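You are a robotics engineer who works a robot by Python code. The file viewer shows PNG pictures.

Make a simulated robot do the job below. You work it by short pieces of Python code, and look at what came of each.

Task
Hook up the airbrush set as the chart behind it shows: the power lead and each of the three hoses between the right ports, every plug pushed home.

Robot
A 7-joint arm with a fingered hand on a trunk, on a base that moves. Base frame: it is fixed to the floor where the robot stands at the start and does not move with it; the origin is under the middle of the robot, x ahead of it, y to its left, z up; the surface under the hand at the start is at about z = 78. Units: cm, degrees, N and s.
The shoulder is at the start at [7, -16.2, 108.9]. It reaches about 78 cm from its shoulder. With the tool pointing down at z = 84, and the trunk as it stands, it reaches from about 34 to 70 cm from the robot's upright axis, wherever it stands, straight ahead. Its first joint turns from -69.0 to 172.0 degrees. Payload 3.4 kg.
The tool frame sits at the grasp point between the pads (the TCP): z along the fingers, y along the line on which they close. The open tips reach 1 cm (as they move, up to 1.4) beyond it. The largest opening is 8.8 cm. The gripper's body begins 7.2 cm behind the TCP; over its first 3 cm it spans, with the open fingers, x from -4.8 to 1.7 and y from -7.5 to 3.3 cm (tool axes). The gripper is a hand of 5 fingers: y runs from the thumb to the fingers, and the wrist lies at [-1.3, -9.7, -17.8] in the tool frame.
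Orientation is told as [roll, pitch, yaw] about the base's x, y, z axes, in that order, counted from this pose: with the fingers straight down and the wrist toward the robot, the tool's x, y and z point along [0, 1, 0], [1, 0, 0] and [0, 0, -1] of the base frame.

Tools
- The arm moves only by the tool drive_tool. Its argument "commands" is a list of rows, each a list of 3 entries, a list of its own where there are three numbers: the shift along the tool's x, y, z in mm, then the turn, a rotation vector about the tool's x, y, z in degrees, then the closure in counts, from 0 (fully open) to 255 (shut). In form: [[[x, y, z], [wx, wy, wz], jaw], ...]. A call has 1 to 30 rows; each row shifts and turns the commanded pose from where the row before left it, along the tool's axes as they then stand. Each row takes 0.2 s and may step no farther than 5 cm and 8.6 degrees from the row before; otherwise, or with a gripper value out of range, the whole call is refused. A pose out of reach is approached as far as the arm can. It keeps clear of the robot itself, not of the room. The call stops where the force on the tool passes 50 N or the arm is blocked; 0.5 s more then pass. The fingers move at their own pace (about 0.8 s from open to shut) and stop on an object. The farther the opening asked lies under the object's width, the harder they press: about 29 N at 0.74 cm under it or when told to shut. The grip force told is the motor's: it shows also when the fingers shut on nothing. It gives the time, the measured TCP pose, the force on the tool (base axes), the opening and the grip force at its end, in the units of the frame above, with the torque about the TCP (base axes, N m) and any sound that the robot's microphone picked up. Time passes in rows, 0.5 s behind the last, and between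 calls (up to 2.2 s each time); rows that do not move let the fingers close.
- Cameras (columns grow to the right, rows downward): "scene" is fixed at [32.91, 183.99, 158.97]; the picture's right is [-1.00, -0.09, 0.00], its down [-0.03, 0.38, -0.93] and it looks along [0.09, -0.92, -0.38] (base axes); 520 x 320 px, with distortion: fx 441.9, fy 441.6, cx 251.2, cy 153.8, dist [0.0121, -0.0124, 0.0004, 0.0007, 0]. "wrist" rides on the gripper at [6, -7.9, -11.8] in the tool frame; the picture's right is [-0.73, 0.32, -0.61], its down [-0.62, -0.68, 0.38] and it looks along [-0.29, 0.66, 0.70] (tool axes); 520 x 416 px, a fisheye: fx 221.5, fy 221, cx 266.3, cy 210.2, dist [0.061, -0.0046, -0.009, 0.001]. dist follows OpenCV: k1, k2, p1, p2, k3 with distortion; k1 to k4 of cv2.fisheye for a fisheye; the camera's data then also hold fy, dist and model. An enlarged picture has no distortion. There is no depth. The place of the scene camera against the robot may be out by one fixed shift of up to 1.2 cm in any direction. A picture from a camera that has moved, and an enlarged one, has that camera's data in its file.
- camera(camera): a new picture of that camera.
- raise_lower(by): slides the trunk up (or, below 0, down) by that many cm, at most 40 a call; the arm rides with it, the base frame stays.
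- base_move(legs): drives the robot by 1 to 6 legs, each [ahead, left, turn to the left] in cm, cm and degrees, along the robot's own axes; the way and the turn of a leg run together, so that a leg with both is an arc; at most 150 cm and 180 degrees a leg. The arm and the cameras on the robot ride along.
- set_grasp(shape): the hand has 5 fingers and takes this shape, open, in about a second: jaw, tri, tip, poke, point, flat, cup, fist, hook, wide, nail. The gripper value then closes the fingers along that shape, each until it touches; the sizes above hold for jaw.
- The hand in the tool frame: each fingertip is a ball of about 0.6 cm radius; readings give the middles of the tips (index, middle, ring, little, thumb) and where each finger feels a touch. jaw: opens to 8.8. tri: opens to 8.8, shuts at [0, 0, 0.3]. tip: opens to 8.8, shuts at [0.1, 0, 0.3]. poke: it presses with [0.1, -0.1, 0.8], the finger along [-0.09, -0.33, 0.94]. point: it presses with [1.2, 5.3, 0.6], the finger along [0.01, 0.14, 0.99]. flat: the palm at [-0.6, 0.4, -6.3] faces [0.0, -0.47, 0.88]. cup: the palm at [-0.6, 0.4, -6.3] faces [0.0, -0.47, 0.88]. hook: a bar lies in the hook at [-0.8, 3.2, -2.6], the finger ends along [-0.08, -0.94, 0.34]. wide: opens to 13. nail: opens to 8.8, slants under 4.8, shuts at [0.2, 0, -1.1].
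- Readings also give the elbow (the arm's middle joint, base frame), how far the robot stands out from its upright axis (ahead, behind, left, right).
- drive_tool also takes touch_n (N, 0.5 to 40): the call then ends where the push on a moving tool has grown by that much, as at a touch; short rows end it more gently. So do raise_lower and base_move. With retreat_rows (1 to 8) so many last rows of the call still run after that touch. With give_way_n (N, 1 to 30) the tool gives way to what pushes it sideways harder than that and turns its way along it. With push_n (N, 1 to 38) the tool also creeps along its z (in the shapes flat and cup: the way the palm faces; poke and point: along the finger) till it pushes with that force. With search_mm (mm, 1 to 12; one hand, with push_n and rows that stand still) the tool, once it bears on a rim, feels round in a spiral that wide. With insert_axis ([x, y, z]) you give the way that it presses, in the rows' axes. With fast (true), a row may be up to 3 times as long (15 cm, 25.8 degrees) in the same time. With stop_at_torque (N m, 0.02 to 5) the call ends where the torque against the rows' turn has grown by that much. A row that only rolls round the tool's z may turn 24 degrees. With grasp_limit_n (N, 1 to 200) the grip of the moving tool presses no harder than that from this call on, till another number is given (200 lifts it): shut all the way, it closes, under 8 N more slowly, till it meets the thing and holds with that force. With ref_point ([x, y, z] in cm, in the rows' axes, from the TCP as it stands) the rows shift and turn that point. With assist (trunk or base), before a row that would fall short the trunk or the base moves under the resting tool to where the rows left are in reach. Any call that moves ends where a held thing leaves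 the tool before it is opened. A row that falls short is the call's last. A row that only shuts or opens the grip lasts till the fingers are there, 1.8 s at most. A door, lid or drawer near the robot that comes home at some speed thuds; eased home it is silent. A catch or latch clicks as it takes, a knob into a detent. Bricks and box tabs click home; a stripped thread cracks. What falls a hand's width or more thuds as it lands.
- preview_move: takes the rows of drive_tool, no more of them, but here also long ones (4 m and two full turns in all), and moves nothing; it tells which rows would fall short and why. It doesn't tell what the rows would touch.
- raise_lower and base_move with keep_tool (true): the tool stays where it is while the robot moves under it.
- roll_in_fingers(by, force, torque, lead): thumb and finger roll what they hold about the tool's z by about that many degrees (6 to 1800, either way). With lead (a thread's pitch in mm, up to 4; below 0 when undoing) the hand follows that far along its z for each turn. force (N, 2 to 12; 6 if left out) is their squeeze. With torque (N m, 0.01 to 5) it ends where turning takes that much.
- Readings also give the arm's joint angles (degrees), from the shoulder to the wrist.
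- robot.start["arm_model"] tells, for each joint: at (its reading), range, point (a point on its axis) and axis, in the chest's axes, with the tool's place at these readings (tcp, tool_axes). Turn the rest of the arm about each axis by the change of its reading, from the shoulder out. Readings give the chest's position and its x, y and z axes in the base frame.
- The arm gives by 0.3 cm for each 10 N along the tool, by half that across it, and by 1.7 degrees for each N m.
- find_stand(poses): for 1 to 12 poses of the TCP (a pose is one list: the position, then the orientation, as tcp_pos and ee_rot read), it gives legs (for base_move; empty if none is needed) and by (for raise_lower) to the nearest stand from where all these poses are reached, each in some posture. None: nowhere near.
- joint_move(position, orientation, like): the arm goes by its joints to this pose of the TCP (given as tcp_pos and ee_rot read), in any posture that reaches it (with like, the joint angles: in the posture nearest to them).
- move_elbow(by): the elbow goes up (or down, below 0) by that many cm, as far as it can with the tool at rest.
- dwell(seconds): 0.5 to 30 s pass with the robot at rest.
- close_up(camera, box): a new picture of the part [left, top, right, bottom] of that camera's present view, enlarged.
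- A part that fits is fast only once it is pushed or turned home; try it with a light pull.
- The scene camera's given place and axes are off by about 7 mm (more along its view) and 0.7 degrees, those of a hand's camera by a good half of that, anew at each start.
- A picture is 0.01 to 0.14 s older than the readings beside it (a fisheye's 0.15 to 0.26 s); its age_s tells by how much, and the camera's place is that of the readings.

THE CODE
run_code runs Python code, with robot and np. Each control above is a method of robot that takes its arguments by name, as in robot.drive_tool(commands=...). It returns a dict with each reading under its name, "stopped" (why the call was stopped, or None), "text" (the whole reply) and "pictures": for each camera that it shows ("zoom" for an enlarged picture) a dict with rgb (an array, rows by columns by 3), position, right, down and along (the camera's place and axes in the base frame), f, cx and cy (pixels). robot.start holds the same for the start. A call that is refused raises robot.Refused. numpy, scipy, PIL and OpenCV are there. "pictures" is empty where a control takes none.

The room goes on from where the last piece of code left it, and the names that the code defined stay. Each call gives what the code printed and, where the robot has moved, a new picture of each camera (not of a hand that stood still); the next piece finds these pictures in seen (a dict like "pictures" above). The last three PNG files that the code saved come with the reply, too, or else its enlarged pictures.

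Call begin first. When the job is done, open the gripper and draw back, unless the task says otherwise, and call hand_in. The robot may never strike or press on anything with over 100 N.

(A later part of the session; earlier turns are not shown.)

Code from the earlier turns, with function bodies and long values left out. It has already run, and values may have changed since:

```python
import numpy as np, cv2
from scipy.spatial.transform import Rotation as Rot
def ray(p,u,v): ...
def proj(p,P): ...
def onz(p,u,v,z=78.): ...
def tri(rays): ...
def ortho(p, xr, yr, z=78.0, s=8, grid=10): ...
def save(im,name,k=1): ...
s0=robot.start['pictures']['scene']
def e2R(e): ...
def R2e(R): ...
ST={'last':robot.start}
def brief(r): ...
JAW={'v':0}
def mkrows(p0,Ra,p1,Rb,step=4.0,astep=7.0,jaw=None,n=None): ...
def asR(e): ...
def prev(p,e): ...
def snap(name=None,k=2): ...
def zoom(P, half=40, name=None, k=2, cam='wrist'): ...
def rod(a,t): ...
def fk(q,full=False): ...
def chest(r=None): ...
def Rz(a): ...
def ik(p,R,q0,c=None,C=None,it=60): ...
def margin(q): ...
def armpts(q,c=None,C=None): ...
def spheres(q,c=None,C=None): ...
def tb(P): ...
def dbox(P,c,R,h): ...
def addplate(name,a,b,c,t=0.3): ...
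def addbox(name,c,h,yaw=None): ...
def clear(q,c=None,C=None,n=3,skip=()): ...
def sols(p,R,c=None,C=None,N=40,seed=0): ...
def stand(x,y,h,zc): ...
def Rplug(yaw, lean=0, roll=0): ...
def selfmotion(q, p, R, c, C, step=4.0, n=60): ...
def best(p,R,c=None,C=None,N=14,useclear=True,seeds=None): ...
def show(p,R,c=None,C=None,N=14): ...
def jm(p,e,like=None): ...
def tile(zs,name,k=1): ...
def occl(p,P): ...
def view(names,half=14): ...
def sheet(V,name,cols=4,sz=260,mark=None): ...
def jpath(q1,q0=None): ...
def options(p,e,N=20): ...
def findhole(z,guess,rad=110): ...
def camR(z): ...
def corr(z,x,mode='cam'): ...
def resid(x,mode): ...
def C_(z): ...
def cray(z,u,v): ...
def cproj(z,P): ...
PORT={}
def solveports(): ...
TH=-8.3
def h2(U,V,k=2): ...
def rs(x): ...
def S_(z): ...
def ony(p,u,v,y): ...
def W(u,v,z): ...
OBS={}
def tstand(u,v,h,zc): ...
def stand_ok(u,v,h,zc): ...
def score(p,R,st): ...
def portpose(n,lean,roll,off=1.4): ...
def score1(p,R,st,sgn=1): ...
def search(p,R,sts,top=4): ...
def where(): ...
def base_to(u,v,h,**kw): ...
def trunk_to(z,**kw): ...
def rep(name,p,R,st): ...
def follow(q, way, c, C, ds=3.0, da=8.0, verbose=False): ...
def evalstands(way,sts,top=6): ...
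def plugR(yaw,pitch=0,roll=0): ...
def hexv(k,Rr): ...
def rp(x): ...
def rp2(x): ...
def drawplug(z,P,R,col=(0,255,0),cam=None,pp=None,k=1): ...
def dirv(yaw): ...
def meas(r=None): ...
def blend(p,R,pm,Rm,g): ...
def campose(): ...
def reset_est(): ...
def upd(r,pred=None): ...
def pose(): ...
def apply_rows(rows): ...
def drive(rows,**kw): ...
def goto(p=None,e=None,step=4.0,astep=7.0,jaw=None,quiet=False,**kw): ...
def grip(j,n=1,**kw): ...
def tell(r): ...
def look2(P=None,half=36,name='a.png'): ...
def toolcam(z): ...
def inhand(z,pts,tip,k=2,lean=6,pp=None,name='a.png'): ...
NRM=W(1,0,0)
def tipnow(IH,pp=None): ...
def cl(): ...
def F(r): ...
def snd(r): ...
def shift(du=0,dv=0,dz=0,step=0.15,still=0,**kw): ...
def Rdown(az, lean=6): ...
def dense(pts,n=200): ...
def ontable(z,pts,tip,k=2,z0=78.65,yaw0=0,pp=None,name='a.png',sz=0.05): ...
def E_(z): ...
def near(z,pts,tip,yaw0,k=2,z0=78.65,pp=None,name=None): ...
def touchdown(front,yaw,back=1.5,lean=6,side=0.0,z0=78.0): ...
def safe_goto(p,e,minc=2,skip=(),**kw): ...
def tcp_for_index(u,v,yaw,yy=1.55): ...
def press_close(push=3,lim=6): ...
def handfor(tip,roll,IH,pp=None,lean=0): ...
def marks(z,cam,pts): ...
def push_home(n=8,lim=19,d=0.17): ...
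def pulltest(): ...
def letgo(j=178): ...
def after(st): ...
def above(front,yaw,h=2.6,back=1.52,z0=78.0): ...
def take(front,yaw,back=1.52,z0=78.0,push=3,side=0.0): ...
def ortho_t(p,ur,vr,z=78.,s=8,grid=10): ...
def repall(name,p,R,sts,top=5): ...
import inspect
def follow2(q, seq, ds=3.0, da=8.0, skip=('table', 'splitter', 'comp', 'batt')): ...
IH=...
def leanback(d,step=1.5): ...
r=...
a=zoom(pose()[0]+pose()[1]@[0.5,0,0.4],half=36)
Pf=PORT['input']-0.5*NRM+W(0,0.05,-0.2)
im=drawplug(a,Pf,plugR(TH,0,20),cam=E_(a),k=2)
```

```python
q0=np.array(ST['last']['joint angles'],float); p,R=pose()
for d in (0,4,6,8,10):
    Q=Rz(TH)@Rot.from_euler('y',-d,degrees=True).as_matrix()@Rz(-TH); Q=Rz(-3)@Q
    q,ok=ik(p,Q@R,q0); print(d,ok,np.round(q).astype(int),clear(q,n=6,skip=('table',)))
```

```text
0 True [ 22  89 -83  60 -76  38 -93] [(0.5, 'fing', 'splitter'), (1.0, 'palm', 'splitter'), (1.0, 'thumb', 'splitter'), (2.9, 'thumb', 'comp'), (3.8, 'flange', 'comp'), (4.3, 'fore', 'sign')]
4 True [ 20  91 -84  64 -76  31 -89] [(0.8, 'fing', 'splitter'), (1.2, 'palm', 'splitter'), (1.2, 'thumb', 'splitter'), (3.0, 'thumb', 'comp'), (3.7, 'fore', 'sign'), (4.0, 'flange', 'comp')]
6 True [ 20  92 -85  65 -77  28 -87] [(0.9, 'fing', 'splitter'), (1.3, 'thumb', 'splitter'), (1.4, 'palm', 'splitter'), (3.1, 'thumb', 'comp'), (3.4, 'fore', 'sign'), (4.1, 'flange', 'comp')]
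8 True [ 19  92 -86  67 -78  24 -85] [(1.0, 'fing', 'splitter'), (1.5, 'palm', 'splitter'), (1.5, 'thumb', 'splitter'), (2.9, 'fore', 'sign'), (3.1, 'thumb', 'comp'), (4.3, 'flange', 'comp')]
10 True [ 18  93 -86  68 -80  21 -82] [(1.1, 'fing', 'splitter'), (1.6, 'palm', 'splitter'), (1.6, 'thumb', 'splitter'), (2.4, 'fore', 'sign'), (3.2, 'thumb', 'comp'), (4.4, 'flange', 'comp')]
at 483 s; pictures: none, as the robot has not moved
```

```python
r=shift(-0.1,0,0,still=2)
r=grip(255,1,grasp_limit_n=14); tell(r)
p,R=pose(); Q=Rz(-3.0); c0=PORT['input']
r=goto(c0+Q@(p-c0)+W(0,0.08,0),Q@R,step=0.2,astep=1.5); r=grip(255,2); print(F(r))
r=leanback(8); tell(r); cl()
a=zoom(pose()[0]+pose()[1]@[0.5,0,0.4],half=36)
im=drawplug(a,PORT['input']-0.5*NRM+W(0,0.05,-0.2),plugR(TH,0,20),cam=E_(a),k=2); save(im,'b.png')
a,c=look2(PORT['input']-0.6*NRM,half=50)
```

```text
stop: None | tcp [65.35 11.88 82.62] F [-7.7  1.5 -0.8] w 0.42 ff 24.0 []
w 0.52 ff 15.4 F [-6.4, 2.3, 0.4] tips [[0.89, 0.75, 0.36], [-0.81, 0.76, 0.29], [-0.27, -1.25, 0.21]] touch [[0.86, 0.34, 0.27], [-0.76, 0.51, 0.29], None, None, [-0.18, -0.79, 0.16]] []
t 485.3 stop None pos [66.58, 2.47, 82.73] rot [-2.0, 19.7, -99.1] F [-5.5, -0.4, -1.9] T [-0.03, 0.03, -0.08] w 0.6 ff 14.2
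   q [22.1, 89.6, -82.6, 61.4, -77.8, 38.1, -91.1] elb [51.8, 17.14, 121.77] base [30.48, 60.31, 16.7] chest [30.42, 59.42, 124.43]
[-5.1 -2.2 -1.1]
t 487.4 stop None pos [66.51, 2.54, 82.68] rot [6.5, 20.0, -96.2] F [-4.0, -1.8, -2.3] T [0.02, 0.08, -0.04] w 0.57 ff 14.1
   q [18.8, 92.8, -85.7, 67.9, -78.1, 24.3, -84.9] elb [51.36, 17.03, 123.01] base [30.48, 60.32, 16.7] chest [30.44, 59.45, 124.43]
F [-5.1 -1.3 -2.8]
w 0.57 ff 14.1 F [-5.2, -0.6, -2.8] tips [[0.81, 0.86, 0.39], [-0.76, 0.86, 0.27], [-0.17, -1.03, 0.26]] touch [[0.76, 0.47, 0.31], [-0.83, 0.52, 0.28], None, None, [-0.21, -0.74, 0.28]] []
[(1.1, 'fing', 'splitter'), (1.7, 'palm', 'splitter'), (1.7, 'thumb', 'splitter'), (3.0, 'fore', 'sign')]
at 488 s; pictures: scene, wrist, b.png, a.png
```

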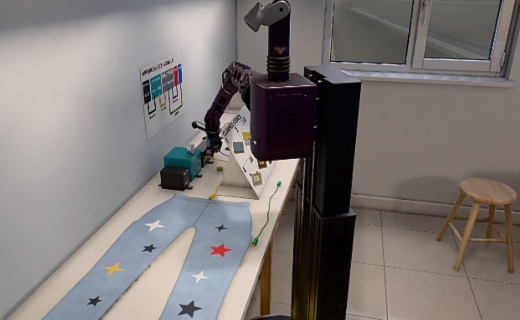

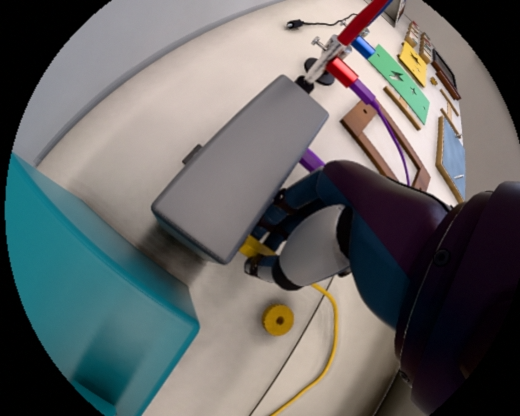

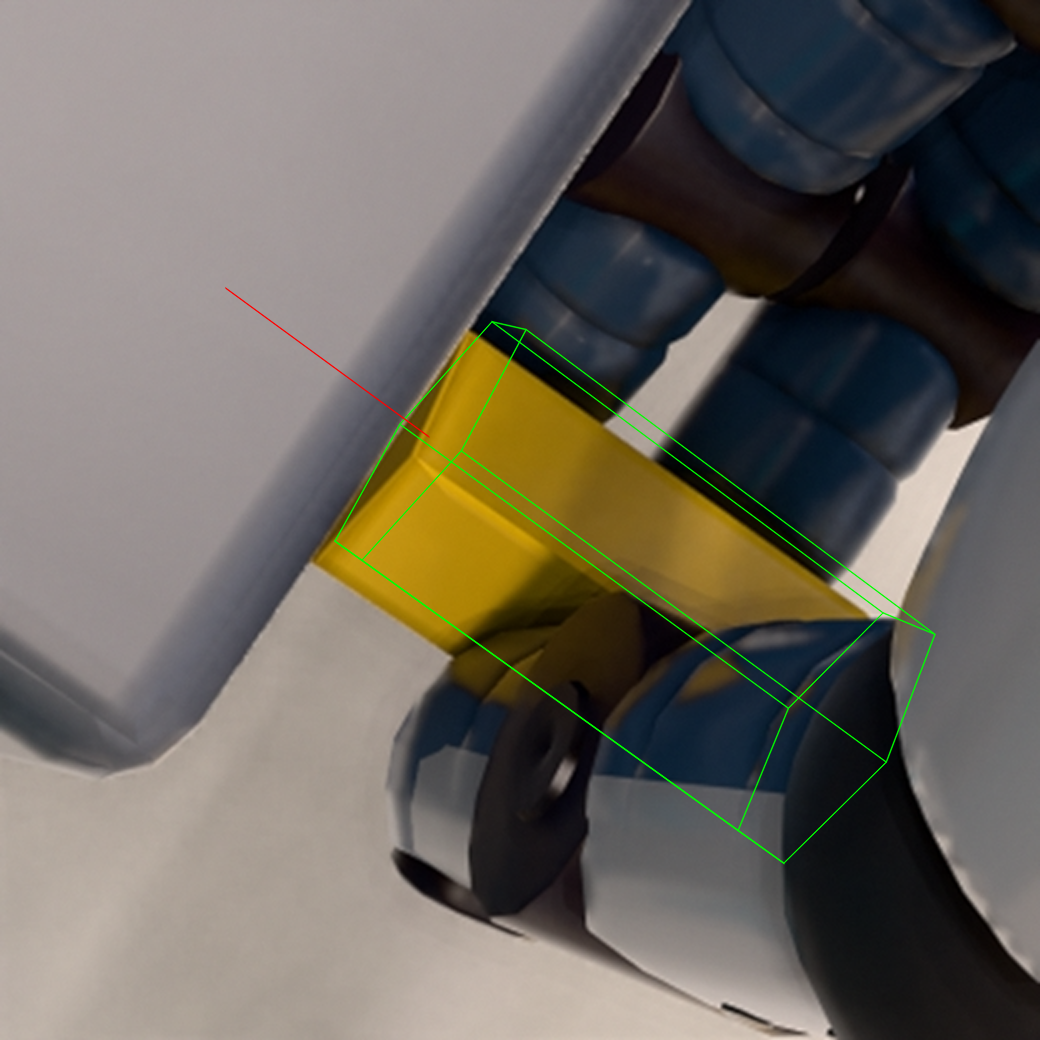

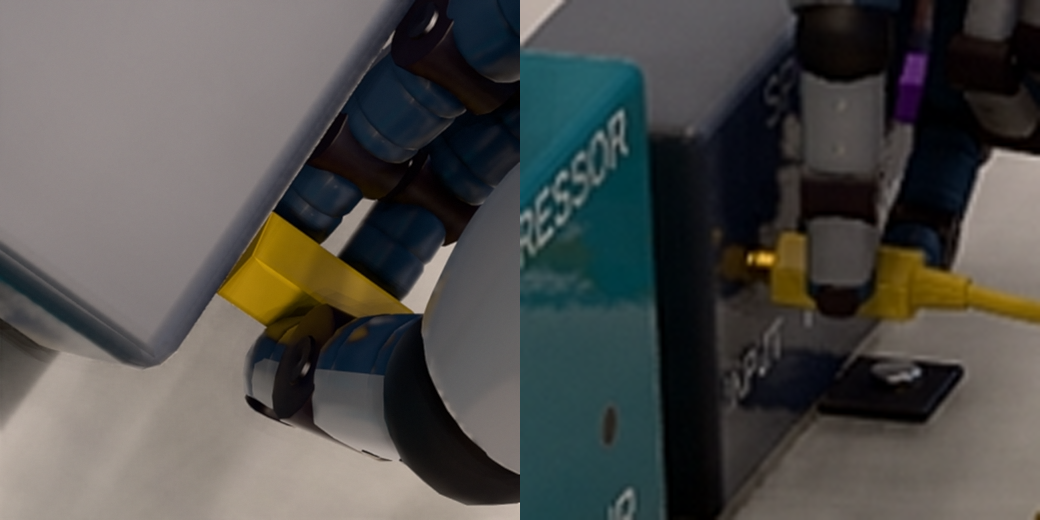

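```python
r=leanback(-2.5)
r=shift(0,0,0.05,still=2)
r=grip(255,1,grasp_limit_n=21); tell(r)
r=push_home(n=8,lim=20)
a,c=look2(PORT['input']-0.6*NRM,half=50); print('tipnow',tb(tipnow(IH)))
```

```text
t 488.7 stop None pos [66.52, 2.55, 82.7] rot [3.9, 20.2, -97.2] F [-5.5, 0.0, -1.9] T [0.05, 0.07, -0.04] w 0.57 ff 13.6
   q [19.6, 92.1, -84.6, 66.2, -77.2, 28.4, -87.2] elb [51.35, 17.08, 122.97] base [30.48, 60.31, 16.7] chest [30.45, 59.42, 124.43]
F [-5.2 -1.4 -1.9]
stop: None | tcp [65.41 12.   82.72] F [-5.1 -0.8 -2.8] w 0.58 ff 13.7 []
w 0.57 ff 21.0 F [-4.3, 0.8, -0.9] tips [[0.61, 0.95, 0.4], [-0.8, 0.86, 0.27], [-0.28, -1.01, 0.16]] touch [[0.6, 0.61, 0.39], [-0.92, 0.6, 0.3], None, None, [-0.21, -0.69, 0.15]] []
stop: None | tcp [65.61 12.03 82.68] F [-7.7  1.8 -1.3] w 0.48 ff 20.6 []
stop: None | tcp [65.74 12.   82.65] F [-8.8  0.2 -1.2] w 0.48 ff 20.6 []
stop: None | tcp [65.82 11.97 82.64] F [-10.4   0.6  -0.6] w 0.48 ff 21.4 []
stop: None | tcp [65.96 12.   82.65] F [-10.9  -0.1  -0.3] w 0.53 ff 21.4 []
stop: None | tcp [66.14 12.02 82.69] F [-9.4  0.5 -0.3] w 0.62 ff 21.4 []
stop: None | tcp [66.25 12.02 82.69] F [-11.    0.6  -0.5] w 0.65 ff 21.0 []
stop: None | tcp [66.33 12.01 82.71] F [-15.3  -0.4  -1.3] w 0.64 ff 20.9 []
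stop: None | tcp [66.39 11.99 82.73] F [-20.1   2.7   0.4] w 0.64 ff 20.6 []
w 0.64 ff 20.6 F [-19.5, 5.6, 0.4] tips [[0.4, 0.72, 0.36], [-1.31, 0.85, 0.29], [-0.68, -1.02, 0.23]] touch [[0.45, 0.56, 0.28], [-1.3, 0.53, 0.37], None, None, [-0.71, -0.83, 0.18]] []
tipnow [69.03055982 12.23617937 82.99715058]
at 498 s; pictures: scene, wrist, a.png
```

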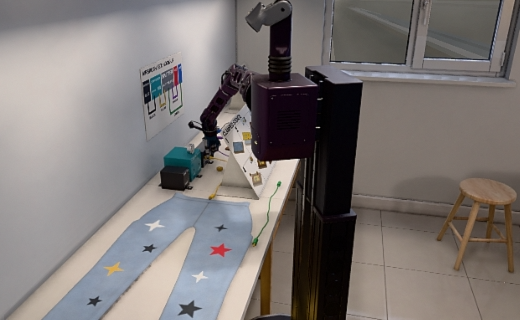

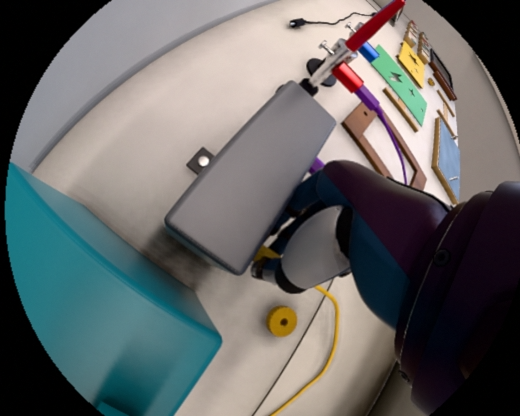

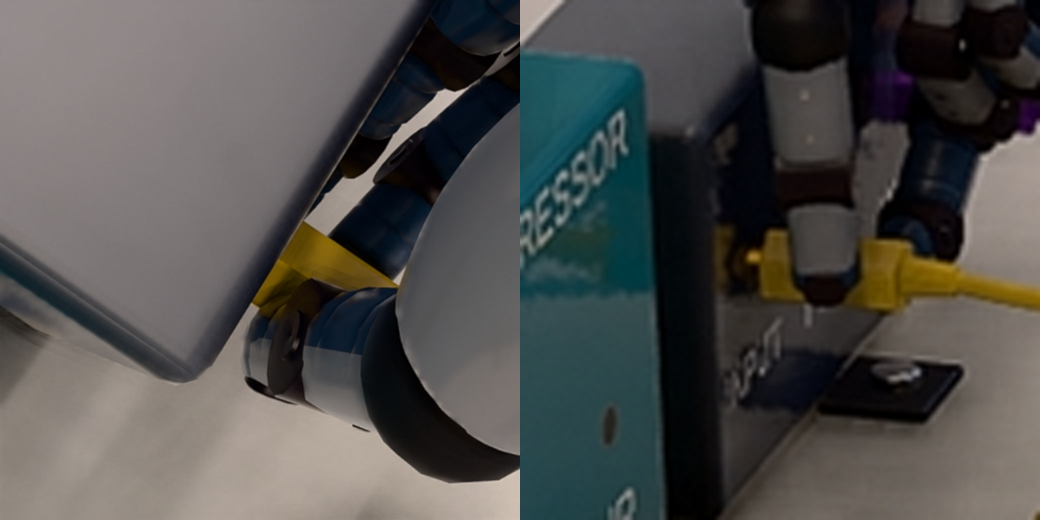

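```python
for i in range(10):
    r=shift(-0.15,0,0,step=0.2,still=2)
    if F(r)[0]>-2.5: break
r=grip(190,2); tell(r)
p,R=pose(); t=tb(p)
r=goto(W(65.25,12.05,82.75),Rplug(TH,5,20),step=0.2,astep=1.5,touch_n=5); 
a,c=look2(PORT['input']-0.6*NRM,half=50); tell(r)
```

```text
stop: None | tcp [66.21 11.98 82.74] F [-16.   -0.1  -1.6] w 0.65 ff 20.7 []
stop: None | tcp [66.07 11.98 82.75] F [-14.5   0.4  -1.9] w 0.65 ff 21.2 []
stop: None | tcp [65.96 11.97 82.75] F [-10.9  -1.    0.7] w 0.65 ff 20.7 []
stop: None | tcp [65.89 11.98 82.74] F [-6.5 -0.6 -3.1] w 0.65 ff 20.8 []
stop: None | tcp [65.84 11.97 82.73] F [-4.1 -0.6 -1.1] w 0.64 ff 20.7 []
stop: None | tcp [65.8  11.99 82.71] F [-1.1 -0.7 -0.8] w 0.64 ff 20.7 []
w 2.52 ff 0.1 F [-5.4, 3.6, 0.5] tips [[0.67, 1.82, 0.32], [-0.66, 1.7, 0.27], [-0.01, -1.85, 0.21]] touch [[1.5, 3.21, -3.1], None, None, None, None] []
t 505.5 stop None pos [66.73, 2.61, 82.91] rot [4.8, 19.9, -97.6] F [-0.2, 0.6, 0.1] T [0.01, -0.01, -0.02] w 2.35 ff 0.0
   q [19.2, 92.6, -84.3, 67.2, -78.7, 27.6, -84.6] elb [51.3, 16.72, 123.14] base [30.49, 60.31, 16.7] chest [30.68, 59.44, 124.34]
w 2.35 ff 0.0 F [-0.2, 0.6, 0.1] tips [[0.79, 1.79, 0.47], [-0.66, 1.7, 0.27], [-0.01, -1.85, 0.21]] touch None []
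at 506 s; pictures: scene, wrist, a.png
```

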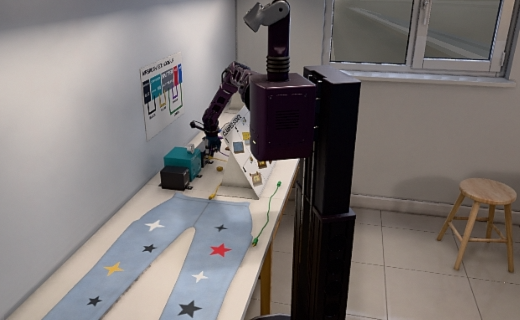

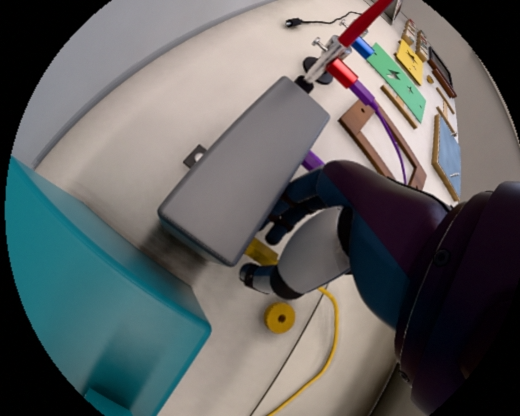

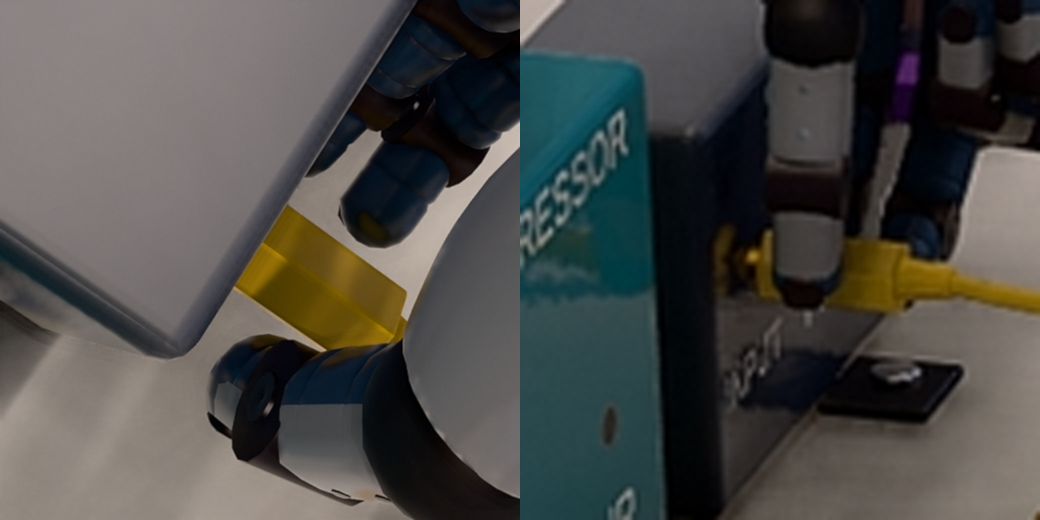

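```python
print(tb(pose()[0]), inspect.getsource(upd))
r=grip(190,3); print(tb(pose()[0]),tb(r['tcp_pos']))
r=goto(W(65.25,12.05,82.75),Rplug(TH,5,20),step=0.2,astep=1.5); r=grip(190,3); print(tb(pose()[0]),tb(r['tcp_pos']))
a,c=look2(PORT['input']-0.6*NRM,half=50); tell(r)
```

```text
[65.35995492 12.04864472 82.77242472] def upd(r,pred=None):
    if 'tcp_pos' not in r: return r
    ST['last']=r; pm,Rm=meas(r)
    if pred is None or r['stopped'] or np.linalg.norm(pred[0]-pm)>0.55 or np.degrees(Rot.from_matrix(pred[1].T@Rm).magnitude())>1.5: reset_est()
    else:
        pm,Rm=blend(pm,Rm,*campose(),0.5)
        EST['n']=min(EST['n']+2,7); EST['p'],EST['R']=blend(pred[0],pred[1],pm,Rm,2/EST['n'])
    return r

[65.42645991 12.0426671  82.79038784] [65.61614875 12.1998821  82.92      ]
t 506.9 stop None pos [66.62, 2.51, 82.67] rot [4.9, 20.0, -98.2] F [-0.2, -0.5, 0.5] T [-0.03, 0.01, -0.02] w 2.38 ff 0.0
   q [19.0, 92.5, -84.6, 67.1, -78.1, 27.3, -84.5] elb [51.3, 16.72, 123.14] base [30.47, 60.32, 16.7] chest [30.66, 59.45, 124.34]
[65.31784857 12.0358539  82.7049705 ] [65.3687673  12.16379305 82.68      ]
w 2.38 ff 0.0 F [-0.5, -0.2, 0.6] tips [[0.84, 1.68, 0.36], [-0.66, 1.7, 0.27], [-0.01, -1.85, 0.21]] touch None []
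at 508 s; pictures: scene, wrist, a.png
```

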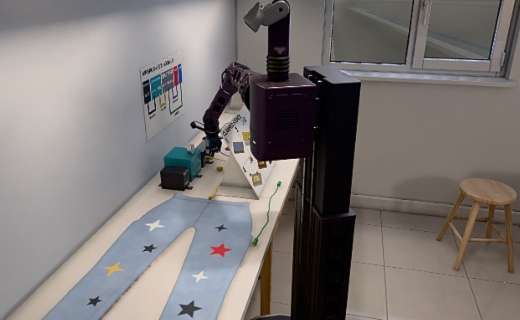

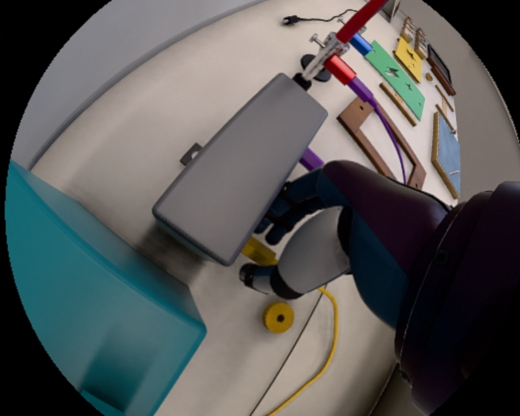

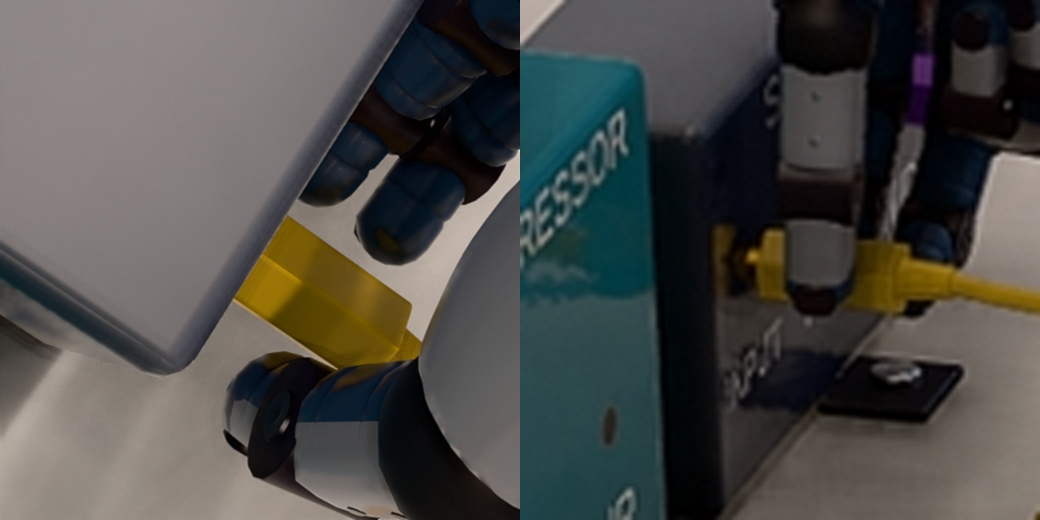

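```python
r=shift(-0.08,0,0.03,still=1)
r=grip(255,2,grasp_limit_n=14); tell(r)
r=grip(255,1,grasp_limit_n=25); tell(r)
for i in range(9):
    r=shift(0.17,0,0,step=0.2,still=3); print('   ',[r['fingertips'][i] for i in (0,1,4)])
    if F(r)[0]<-20 or snd(r) or r['stopped']: break
tell(r)
a,c=look2(PORT['input']-0.6*NRM,half=50)
```

```text
stop: None | tcp [65.27 12.06 82.73] F [-0.5  0.6 -0.4] w 2.38 ff 0.1 []
w 0.87 ff 13.6 F [-0.2, 0.0, 0.0] tips [[0.8, 0.89, 0.25], [-0.67, 0.78, 0.3], [0.01, -1.2, 0.18]] touch [[0.74, 0.51, 0.26], [-0.83, 0.55, 0.29], None, None, [0.03, -0.8, 0.23]] []
w 0.51 ff 24.5 F [-0.1, -1.0, -0.5] tips [[0.73, 0.75, 0.35], [-0.59, 0.76, 0.31], [0.01, -1.12, 0.28]] touch [[0.69, 0.61, 0.26], [-0.58, 0.51, 0.25], None, None, [-0.01, -0.86, 0.22]] []
stop: None | tcp [65.44 12.01 82.74] F [-3.3 -0.2 -0.3] w 0.56 ff 25.3 []
    [[0.61, 0.78, 0.37], [-0.59, 0.76, 0.31], [0.01, -1.12, 0.28]]
stop: None | tcp [65.56 12.   82.73] F [-5.5 -0.1  0.1] w 0.56 ff 25.1 []
    [[0.63, 0.76, 0.32], [-0.59, 0.76, 0.31], [-0.1, -1.01, 0.19]]
stop: None | tcp [65.65 11.99 82.72] F [-6.6 -0.5 -0.1] w 0.51 ff 24.9 []
    [[0.63, 0.76, 0.32], [-0.59, 0.76, 0.31], [-0.1, -1.01, 0.19]]
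stop: None | tcp [65.77 11.98 82.75] F [-7.6 -0.3 -0.5] w 0.44 ff 25.5 []
    [[0.4, 0.81, 0.45], [-0.68, 0.8, 0.29], [-0.22, -1.16, 0.24]]
stop: None | tcp [65.87 11.98 82.77] F [-9.6  0.1  0.2] w 0.41 ff 25.2 []
    [[0.67, 0.81, 0.41], [-0.81, 0.77, 0.28], [-0.22, -1.16, 0.24]]
stop: None | tcp [65.98 11.97 82.78] F [-9.2 -1.1  0.3] w 0.41 ff 25.0 ['heard: snap']
    [[0.67, 0.81, 0.41], [-0.81, 0.77, 0.28], [-0.22, -1.16, 0.24]]
w 0.41 ff 25.0 F [-9.3, 0.2, 0.3] tips [[0.67, 0.81, 0.41], [-0.81, 0.77, 0.28], [-0.22, -1.16, 0.24]] touch [[0.63, 0.45, 0.34], [-0.82, 0.48, 0.31], None, None, [-0.14, -0.78, 0.21]] ['heard: snap']
at 516 s; pictures: scene, wrist, a.png
```

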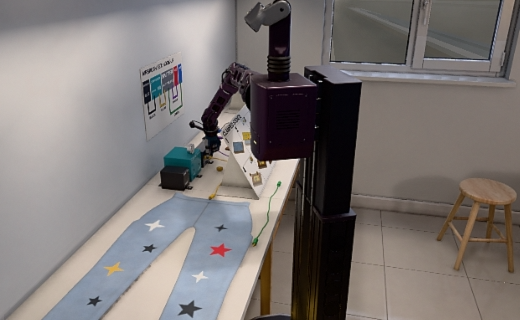

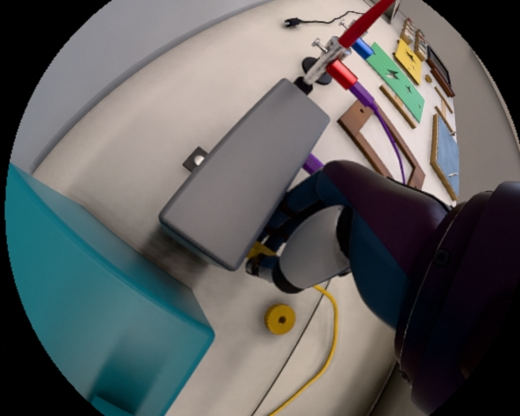

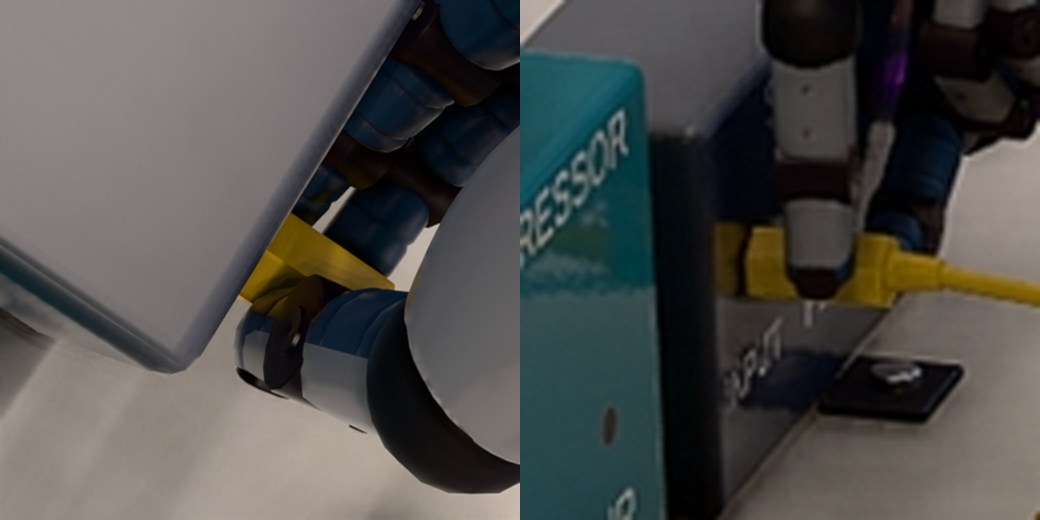

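```python
ok=pulltest()
r=letgo(182)
r=trunk_to(ST['last']['chest position'][2]+13,touch_n=6); cl()
a,c=look2(PORT['input']-0.6*NRM,half=50)
z1=zoom(tuple(proj(S_(s0),W(58,32,82))),half=50,cam='scene',name='b.png')
```

```text
stop: None | tcp [65.77 11.95 82.77] F [-10.8   0.    0.1] w 0.5 ff 15.7 []
stop: None | tcp [65.67 11.95 82.76] F [-7.1 -2.1 -0.6] w 0.51 ff 16.4 []
stop: None | tcp [65.58 11.94 82.78] F [-5.3 -1.8  0.3] w 0.51 ff 15.3 []
stop: None | tcp [65.51 11.93 82.79] F [-2.3 -1.4 -0.1] w 0.51 ff 15.9 []
stop: None | tcp [65.46 11.93 82.79] F [-0.9 -1.9  0.9] w 0.54 ff 16.0 []
stop: None | tcp [65.41 11.97 82.8 ] F [-0.6 -0.7 -0.7] w 0.51 ff 16.2 []
stop: None | tcp [65.36 12.   82.79] F [ 1.6 -1.4  0.5] w 0.51 ff 16.3 []
stop: None | tcp [65.31 12.03 82.79] F [ 4.  -1.2  0.3] w 0.54 ff 16.0 []
holds
stop: None | tcp [65.46 12.04 82.78] F [ 4.  -1.6 -0.4] w 0.55 ff 16.1 []
w 2.62 ff 0.0 F [0.1, -0.2, -0.3] tips [[0.75, 1.9, 0.35], [-0.8, 1.93, 0.28], [-0.05, -1.99, 0.19]] touch None []
stop: None | tcp [64.98 12.05 82.8 ] F [ 0.3  0.2 -0.1] w 2.62 ff 0.1 []
t 529.5 stop None pos [65.89, 2.19, 85.62] rot [5.0, 20.0, -98.1] F [-0.5, 0.1, 0.3] T [0.0, -0.01, -0.01] w 2.62 ff 0.0
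   q [18.5, 98.1, -83.8, 72.4, -77.5, 27.9, -84.7] elb [50.43, 16.48, 125.73] base [30.48, 60.31, 16.7] chest [30.63, 59.39, 124.42]
t 538.0 stop None pos [65.88, 2.22, 98.66] rot [4.9, 20.1, -98.2] F [-0.1, -0.2, 0.1] T [-0.01, -0.01, -0.02] w 2.62 ff 0.0
   q [20.5, 97.8, -85.4, 72.4, -78.3, 28.1, -84.2] elb [50.59, 16.34, 138.83] base [30.48, 60.31, 16.7] chest [30.52, 59.43, 137.46]
[(7.8, 'palm', 'sign'), (8.5, 'flange', 'sign'), (8.7, 'fing', 'sign'), (11.0, 'thumb', 'sign')]
at 538 s; pictures: scene, wrist, a.png, b.png
```

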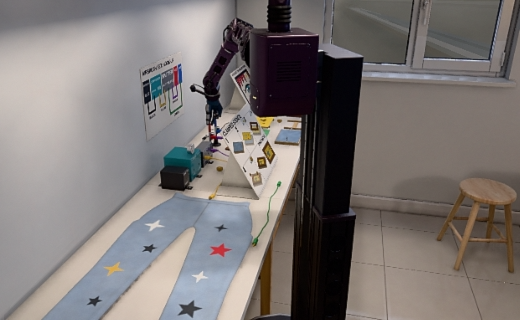

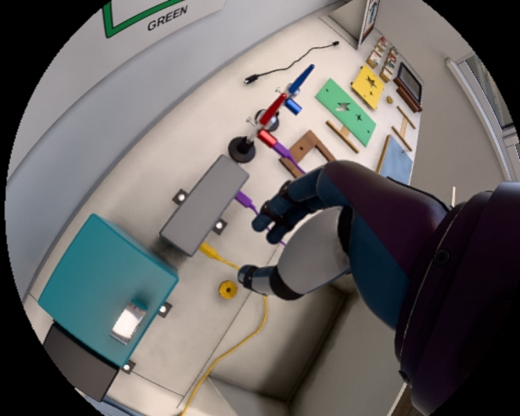

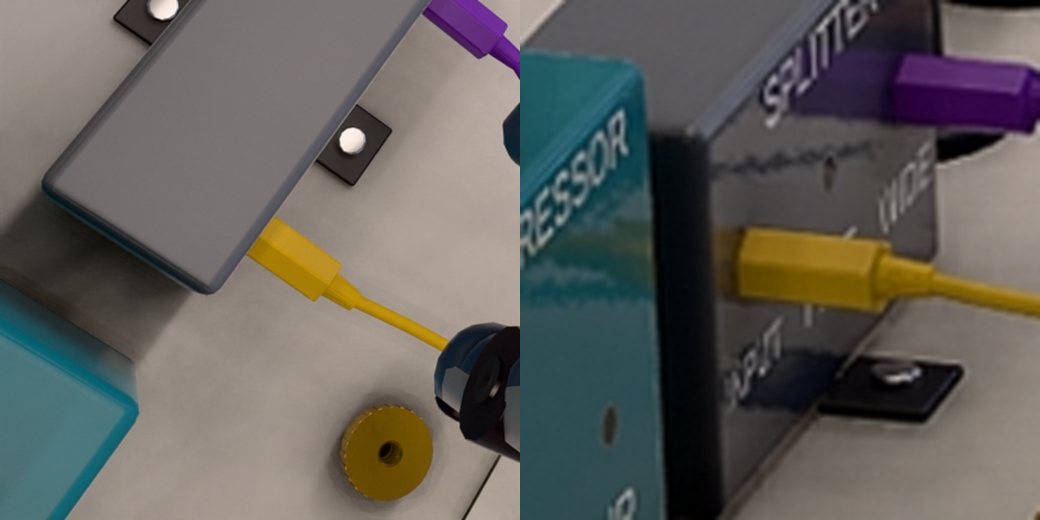

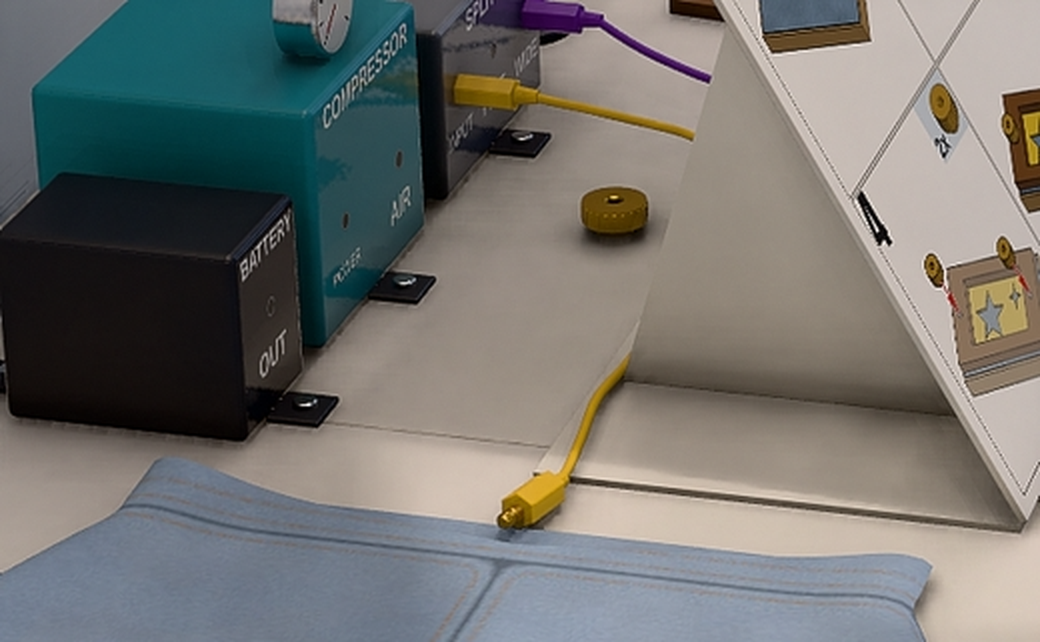

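```python
r=trunk_to(143)
r=safe_goto(W(63.5,33,103),Rplug(TH,0,25),step=2.5); cl()
Pt=onz(S_(z1),*h2(535,500,2),78.9); print(tb(Pt))
w=snap('w.png')
zb=zoom(Pt,half=44,name='a.png')
```

```text
t 539.3 stop None pos [65.98, 2.33, 104.16] rot [4.9, 20.1, -98.2] F [-0.5, -0.6, -0.6] T [0.0, -0.01, -0.01] w 2.62 ff 0.1
   q [20.4, 98.0, -85.1, 72.6, -78.4, 28.2, -84.2] elb [50.36, 16.57, 144.55] base [30.48, 60.31, 16.7] chest [30.75, 59.44, 142.9]
t 542.1 stop None pos [67.75, 23.49, 103.09] rot [0.2, 24.9, -98.5] F [0.9, -0.6, 0.0] T [-0.01, 0.05, 0.01] w 2.62 ff 0.0
   q [20.8, 94.8, -70.3, 109.1, -115.8, 51.6, -35.4] elb [51.74, 17.04, 142.92] base [30.48, 60.31, 16.7] chest [30.73, 59.43, 143.0]
[(8.1, 'fing', 'sign'), (8.5, 'palm', 'sign'), (11.2, 'flange', 'sign'), (11.2, 'thumb', 'sign')]
[54.84378866 40.41936465 78.9       ]
at 542 s; pictures: scene, wrist, w.png, a.png
```

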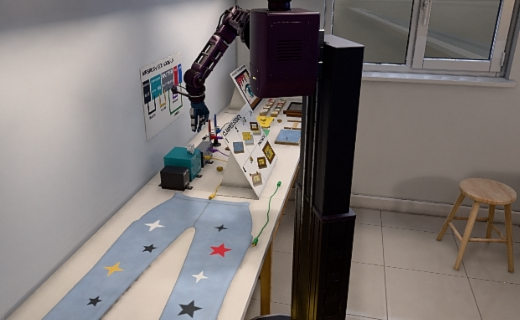

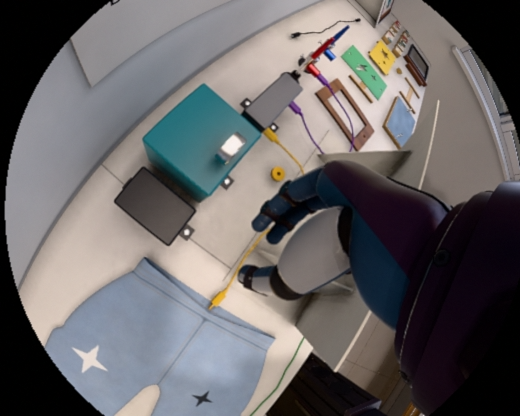

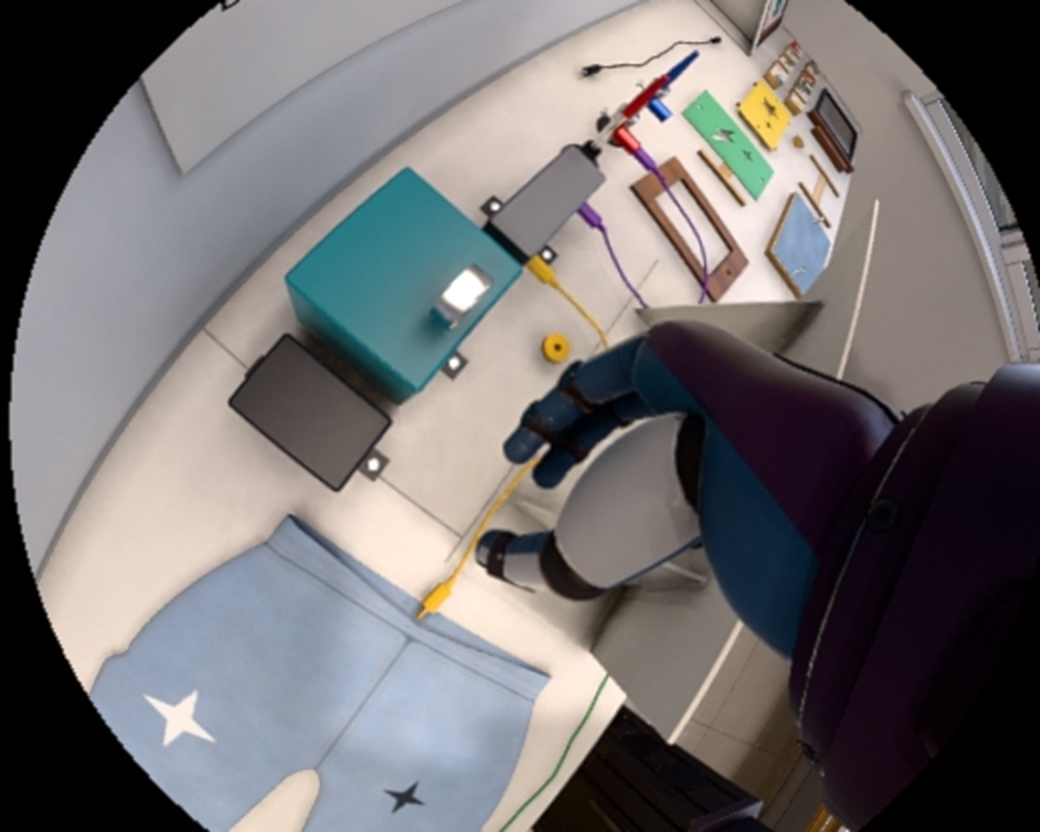

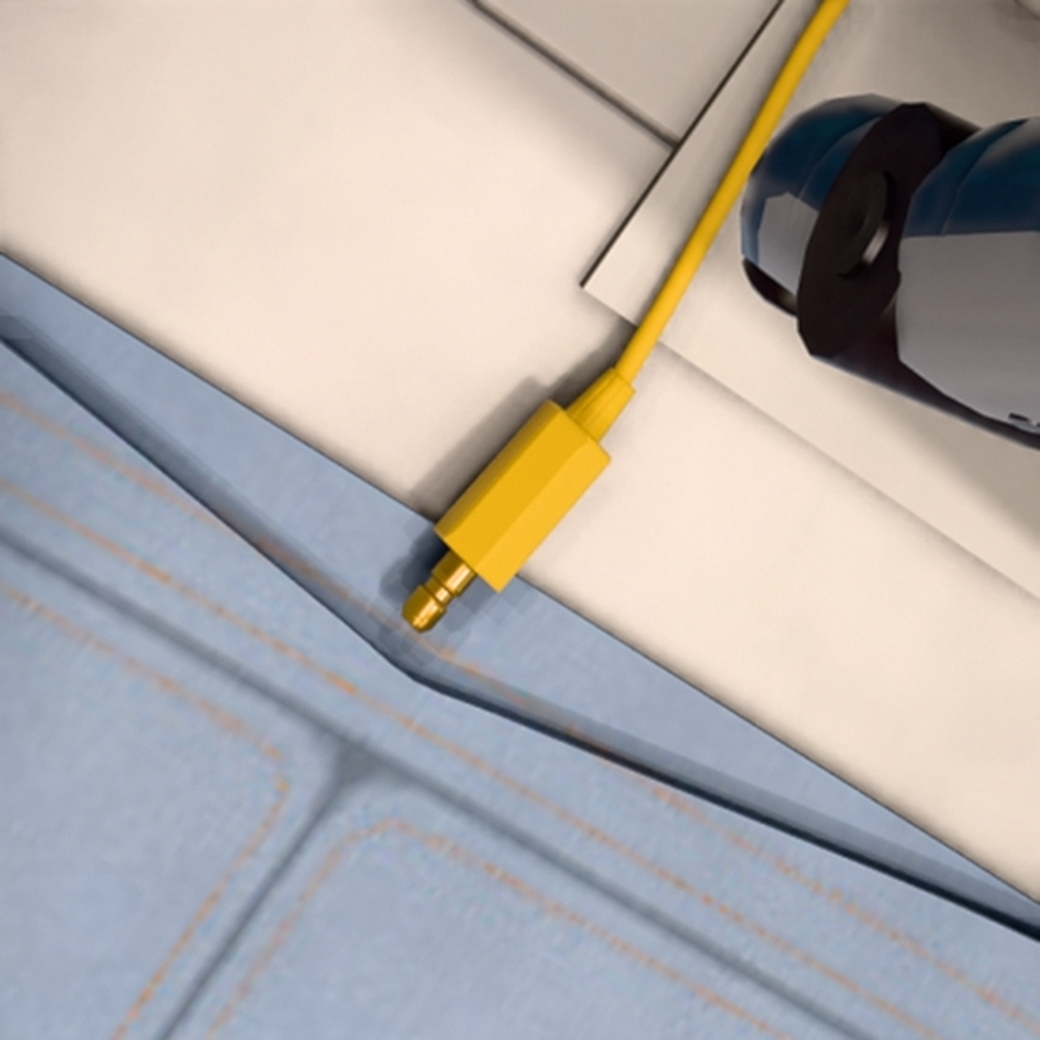

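```python
for nm,(w_,s_) in {'tip':((413,620),(505,521)),'relief end':((624,381),(566,476))}.items():
    T=tri([ray(E_(zb),*h2(*w_,2)),ray(S_(z1),*h2(*s_,2))]); print(nm,np.round(tb(T[0]),2),np.round(T[1],2))
for nm,uv,z in [('front',(470,558),78.85),('rear',(582,430),78.85),('tip',(413,620),78.85),('plate corner',(583,287),78.3),('plate edge',(1040,600),78.3),('plate edge2',(780,0),78.3)]:
    print(nm,np.round(tb(onz(E_(zb),*h2(*uv,2),z)),2))
for k in OBS:
    if 'sign' in k or 'fin' in k: print(k,tb(OBS[k][0]),np.round(Rz(-TH)@OBS[k][1],2).tolist(),OBS[k][2])
```

```text
tip [55.29 43.41 79.44] [0.28 0.28]
relief end [54.42 38.83 79.  ] [0.3 0.3]
front [55.13 42.45 78.85]
rear [54.78 39.95 78.85]
tip [55.34 43.65 78.85]
plate corner [56.   38.15 78.3 ]
plate edge [45.37 38.24 78.3 ]
plate edge2 [56.03 32.43 78.3 ]
sign [44.05 17.35 91.25] [[-0.0, 0.49, 0.87], [1.0, 0.0, 0.0], [0.0, 0.87, -0.49]] [21.15       15.20082235  0.4       ]
fin1 [49.  4. 84.] [[1.0, -0.0, 0.0], [-0.0, 1.0, 0.0], [0.0, 0.0, 1.0]] [6.  0.3 6. ]
fin2 [49.  30.7 84. ] [[1.0, -0.0, 0.0], [-0.0, 1.0, 0.0], [0.0, 0.0, 1.0]] [6.  0.3 6. ]
at 542 s; pictures: none, as the robot has not moved
```

```python
print('cloth edge',[np.round(tb(onz(E_(zb),*h2(*uv,2),78.15)),2) for uv in [(200,378),(430,520),(520,577),(800,752)]])
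G=W(54.95,41.0,78.35)
import itertools
for yt in (58,66,74):
    way=[(G+[0,0,8],Rplug(TH+yt,0,0)),(G,Rplug(TH+yt,0,0))]
    print('yaw',yt)
    sts=[(u,v,h,zc) for u in (0,8,16,21.5) for v in (64,75,85,95) for h in (-15,5,25) for zc in (124,)]
    o=evalstands(way,sts,top=5)
```

```text
cloth edge [array([60.33, 42.42, 78.15]), array([55.82, 42.42, 78.15]), array([53.96, 42.43, 78.15]), array([47.82, 42.46, 78.15])]
yaw 58
   (8, 95, 5, 124) [  60   80  -99   71 -121   23 -122] worst 41 seg 0 (2.0, 'wrist', 'sign')
   (16, 95, 25, 124) [  21  103 -106   83  123   20   22] worst 41 seg 0 (2.0, 'wrist', 'sign')
   (21.5, 95, 25, 124) [  21  105 -116   89  120   30   25] worst 31 seg 0 (2.0, 'wrist', 'sign')
   (0, 85, -15, 124) [  75   37 -108   57 -123   37 -116] worst 30 seg 0 (2.1, 'flange', 'sign')
   (8, 95, 25, 124) [ 21  97 -93  70 134   5   8] worst 30 seg 0 (2.0, 'wrist', 'sign')
yaw 66
   (8, 95, 25, 124) [ 25  97 -98  67  75   9  61] worst 46 seg 0 (0.8, 'fore', 'sign')
   (16, 95, -15, 124) [  72   68 -106   79 -123   24 -133] worst 38 seg 0 (0.8, 'fore', 'sign')
   (16, 95, 25, 124) [  23  102 -110   80  104   23   34] worst 37 seg 0 (0.8, 'fore', 'sign')
   (0, 85, 5, 124) [  70   68 -105   72 -127   30 -116] worst 34 seg 0 (0.8, 'fore', 'sign')
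   (21.5, 95, -15, 124) [  44   77  -75   89 -129   28 -136] worst 30 seg 0 (0.8, 'fore', 'sign')
yaw 74
   (21.5, 95, 5, 124) [ 27  99 -87  88 115   5  -6] worst 48 seg 0 (-0.5, 'wrist', 'sign')
   (8, 95, 25, 124) [ 22  95 -97  63  59  17  72] worst 40 seg 0 (-0.5, 'wrist', 'sign')
   (16, 95, 25, 124) [  22  101 -111   76   90   28   43] worst 36 seg 0 (-0.5, 'wrist', 'sign')
   (0, 85, 5, 124) [  71   69 -107   70 -118   24 -131] worst 36 seg 0 (-0.4, 'fore', 'sign')
   (8, 85, -15, 124) [  71   55 -102   80 -130   32 -127] worst 30 seg 0 (-0.5, 'wrist', 'sign')
at 542 s; pictures: none, as the robot has not moved
```

```python
Rg=Rplug(TH+58,-3,0)
Pa=PORT['air']-3.9*NRM+[0,0,0.15]
way=[(G+[0,0,8],Rg),(G,Rg),(G+[0,0,3],Rg),(W(59,40,86),Rplug(TH+45,0,15)),(W(61.5,33,88),Rplug(TH+30,0,22)),(W(62,25,87),Rplug(TH+12,0,25)),(Pa+[0,0,1],Rplug(TH,2,25)),(Pa,Rplug(TH,4,25)),(Pa+2.5*NRM,Rplug(TH,4,25))]
def ev2(way,sts,top=8,j5neg=True):
    out=[]
    for st in sts:
        if not stand_ok(*st): continue
        c,C=tstand(*st)
        for seed in ([60,80,-99,71,-121,23,-122],[30,90,-75,90,-120,40,-100]):
            q,ok=ik(*way[0],np.array(seed,float),c,C)
            if ok: break
        if not ok: continue
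        w,wc,qe=follow(q,way,c,C); out.append((w,st,q,wc,qe))
    out.sort(key=lambda x:-x[0][0])
    for w,st,q,wc,qe in out[:top]: print('  ',st,np.round(q).astype(int),'worst',round(w[0]),'seg',w[1],wc,np.round(qe).astype(int))
    return out
o=ev2(way,[(u,v,h,zc) for u in (10,16,22) for v in (66,72,78) for h in (-10,5,20) for zc in (120,128)])
```

```text
(16, 72, -10, 120) [  62   62  -93  124 -154   79  -85] worst 2 seg 0 (-1.7, 'fore', 'sign') [  74   36 -106   20  -80   61 -111]
   (16, 66, -10, 120) [  89   46 -127  127 -150   80  -60] worst 1 seg 0 (-1.1, 'fore', 'sign') [  81   44 -114   52  -89   58  -85]
   (10, 66, 20, 120) [  57   87  -95  129 -154   76  -67] worst 1 seg 0 (-0.9, 'fore', 'sign') [  67   74 -103   46  -81   55  -95]
   (10, 66, 5, 120) [  69   66 -101  122 -151   81  -73] worst 0 seg 0 (-1.4, 'fore', 'sign') [  75   51 -112   35  -79   58  -97]
   (16, 66, -10, 128) [  57   48 -102  115 -164   80  -72] worst 0 seg 0 (-0.4, 'fore', 'sign') [  65   32 -102   26  -89   54  -98]
   (16, 66, 5, 120) [  92   66 -135  134 -155   81  -56] worst 0 seg 0 (-0.9, 'fore', 'sign') [  78   68 -110   64  -94   57  -81]
   (10, 66, -10, 120) [  75   45 -105  114 -148   80  -77] worst -1 seg 7 (-2.2, 'fore', 'sign') [  76   28 -111   22  -79   61 -101]
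   (10, 66, -10, 128) [  57   42  -94  102 -160   76  -81] worst -1 seg 5 (-0.4, 'fore', 'sign') [  68   22 -106   11  -81   59 -112]
at 542 s; pictures: none, as the robot has not moved
```

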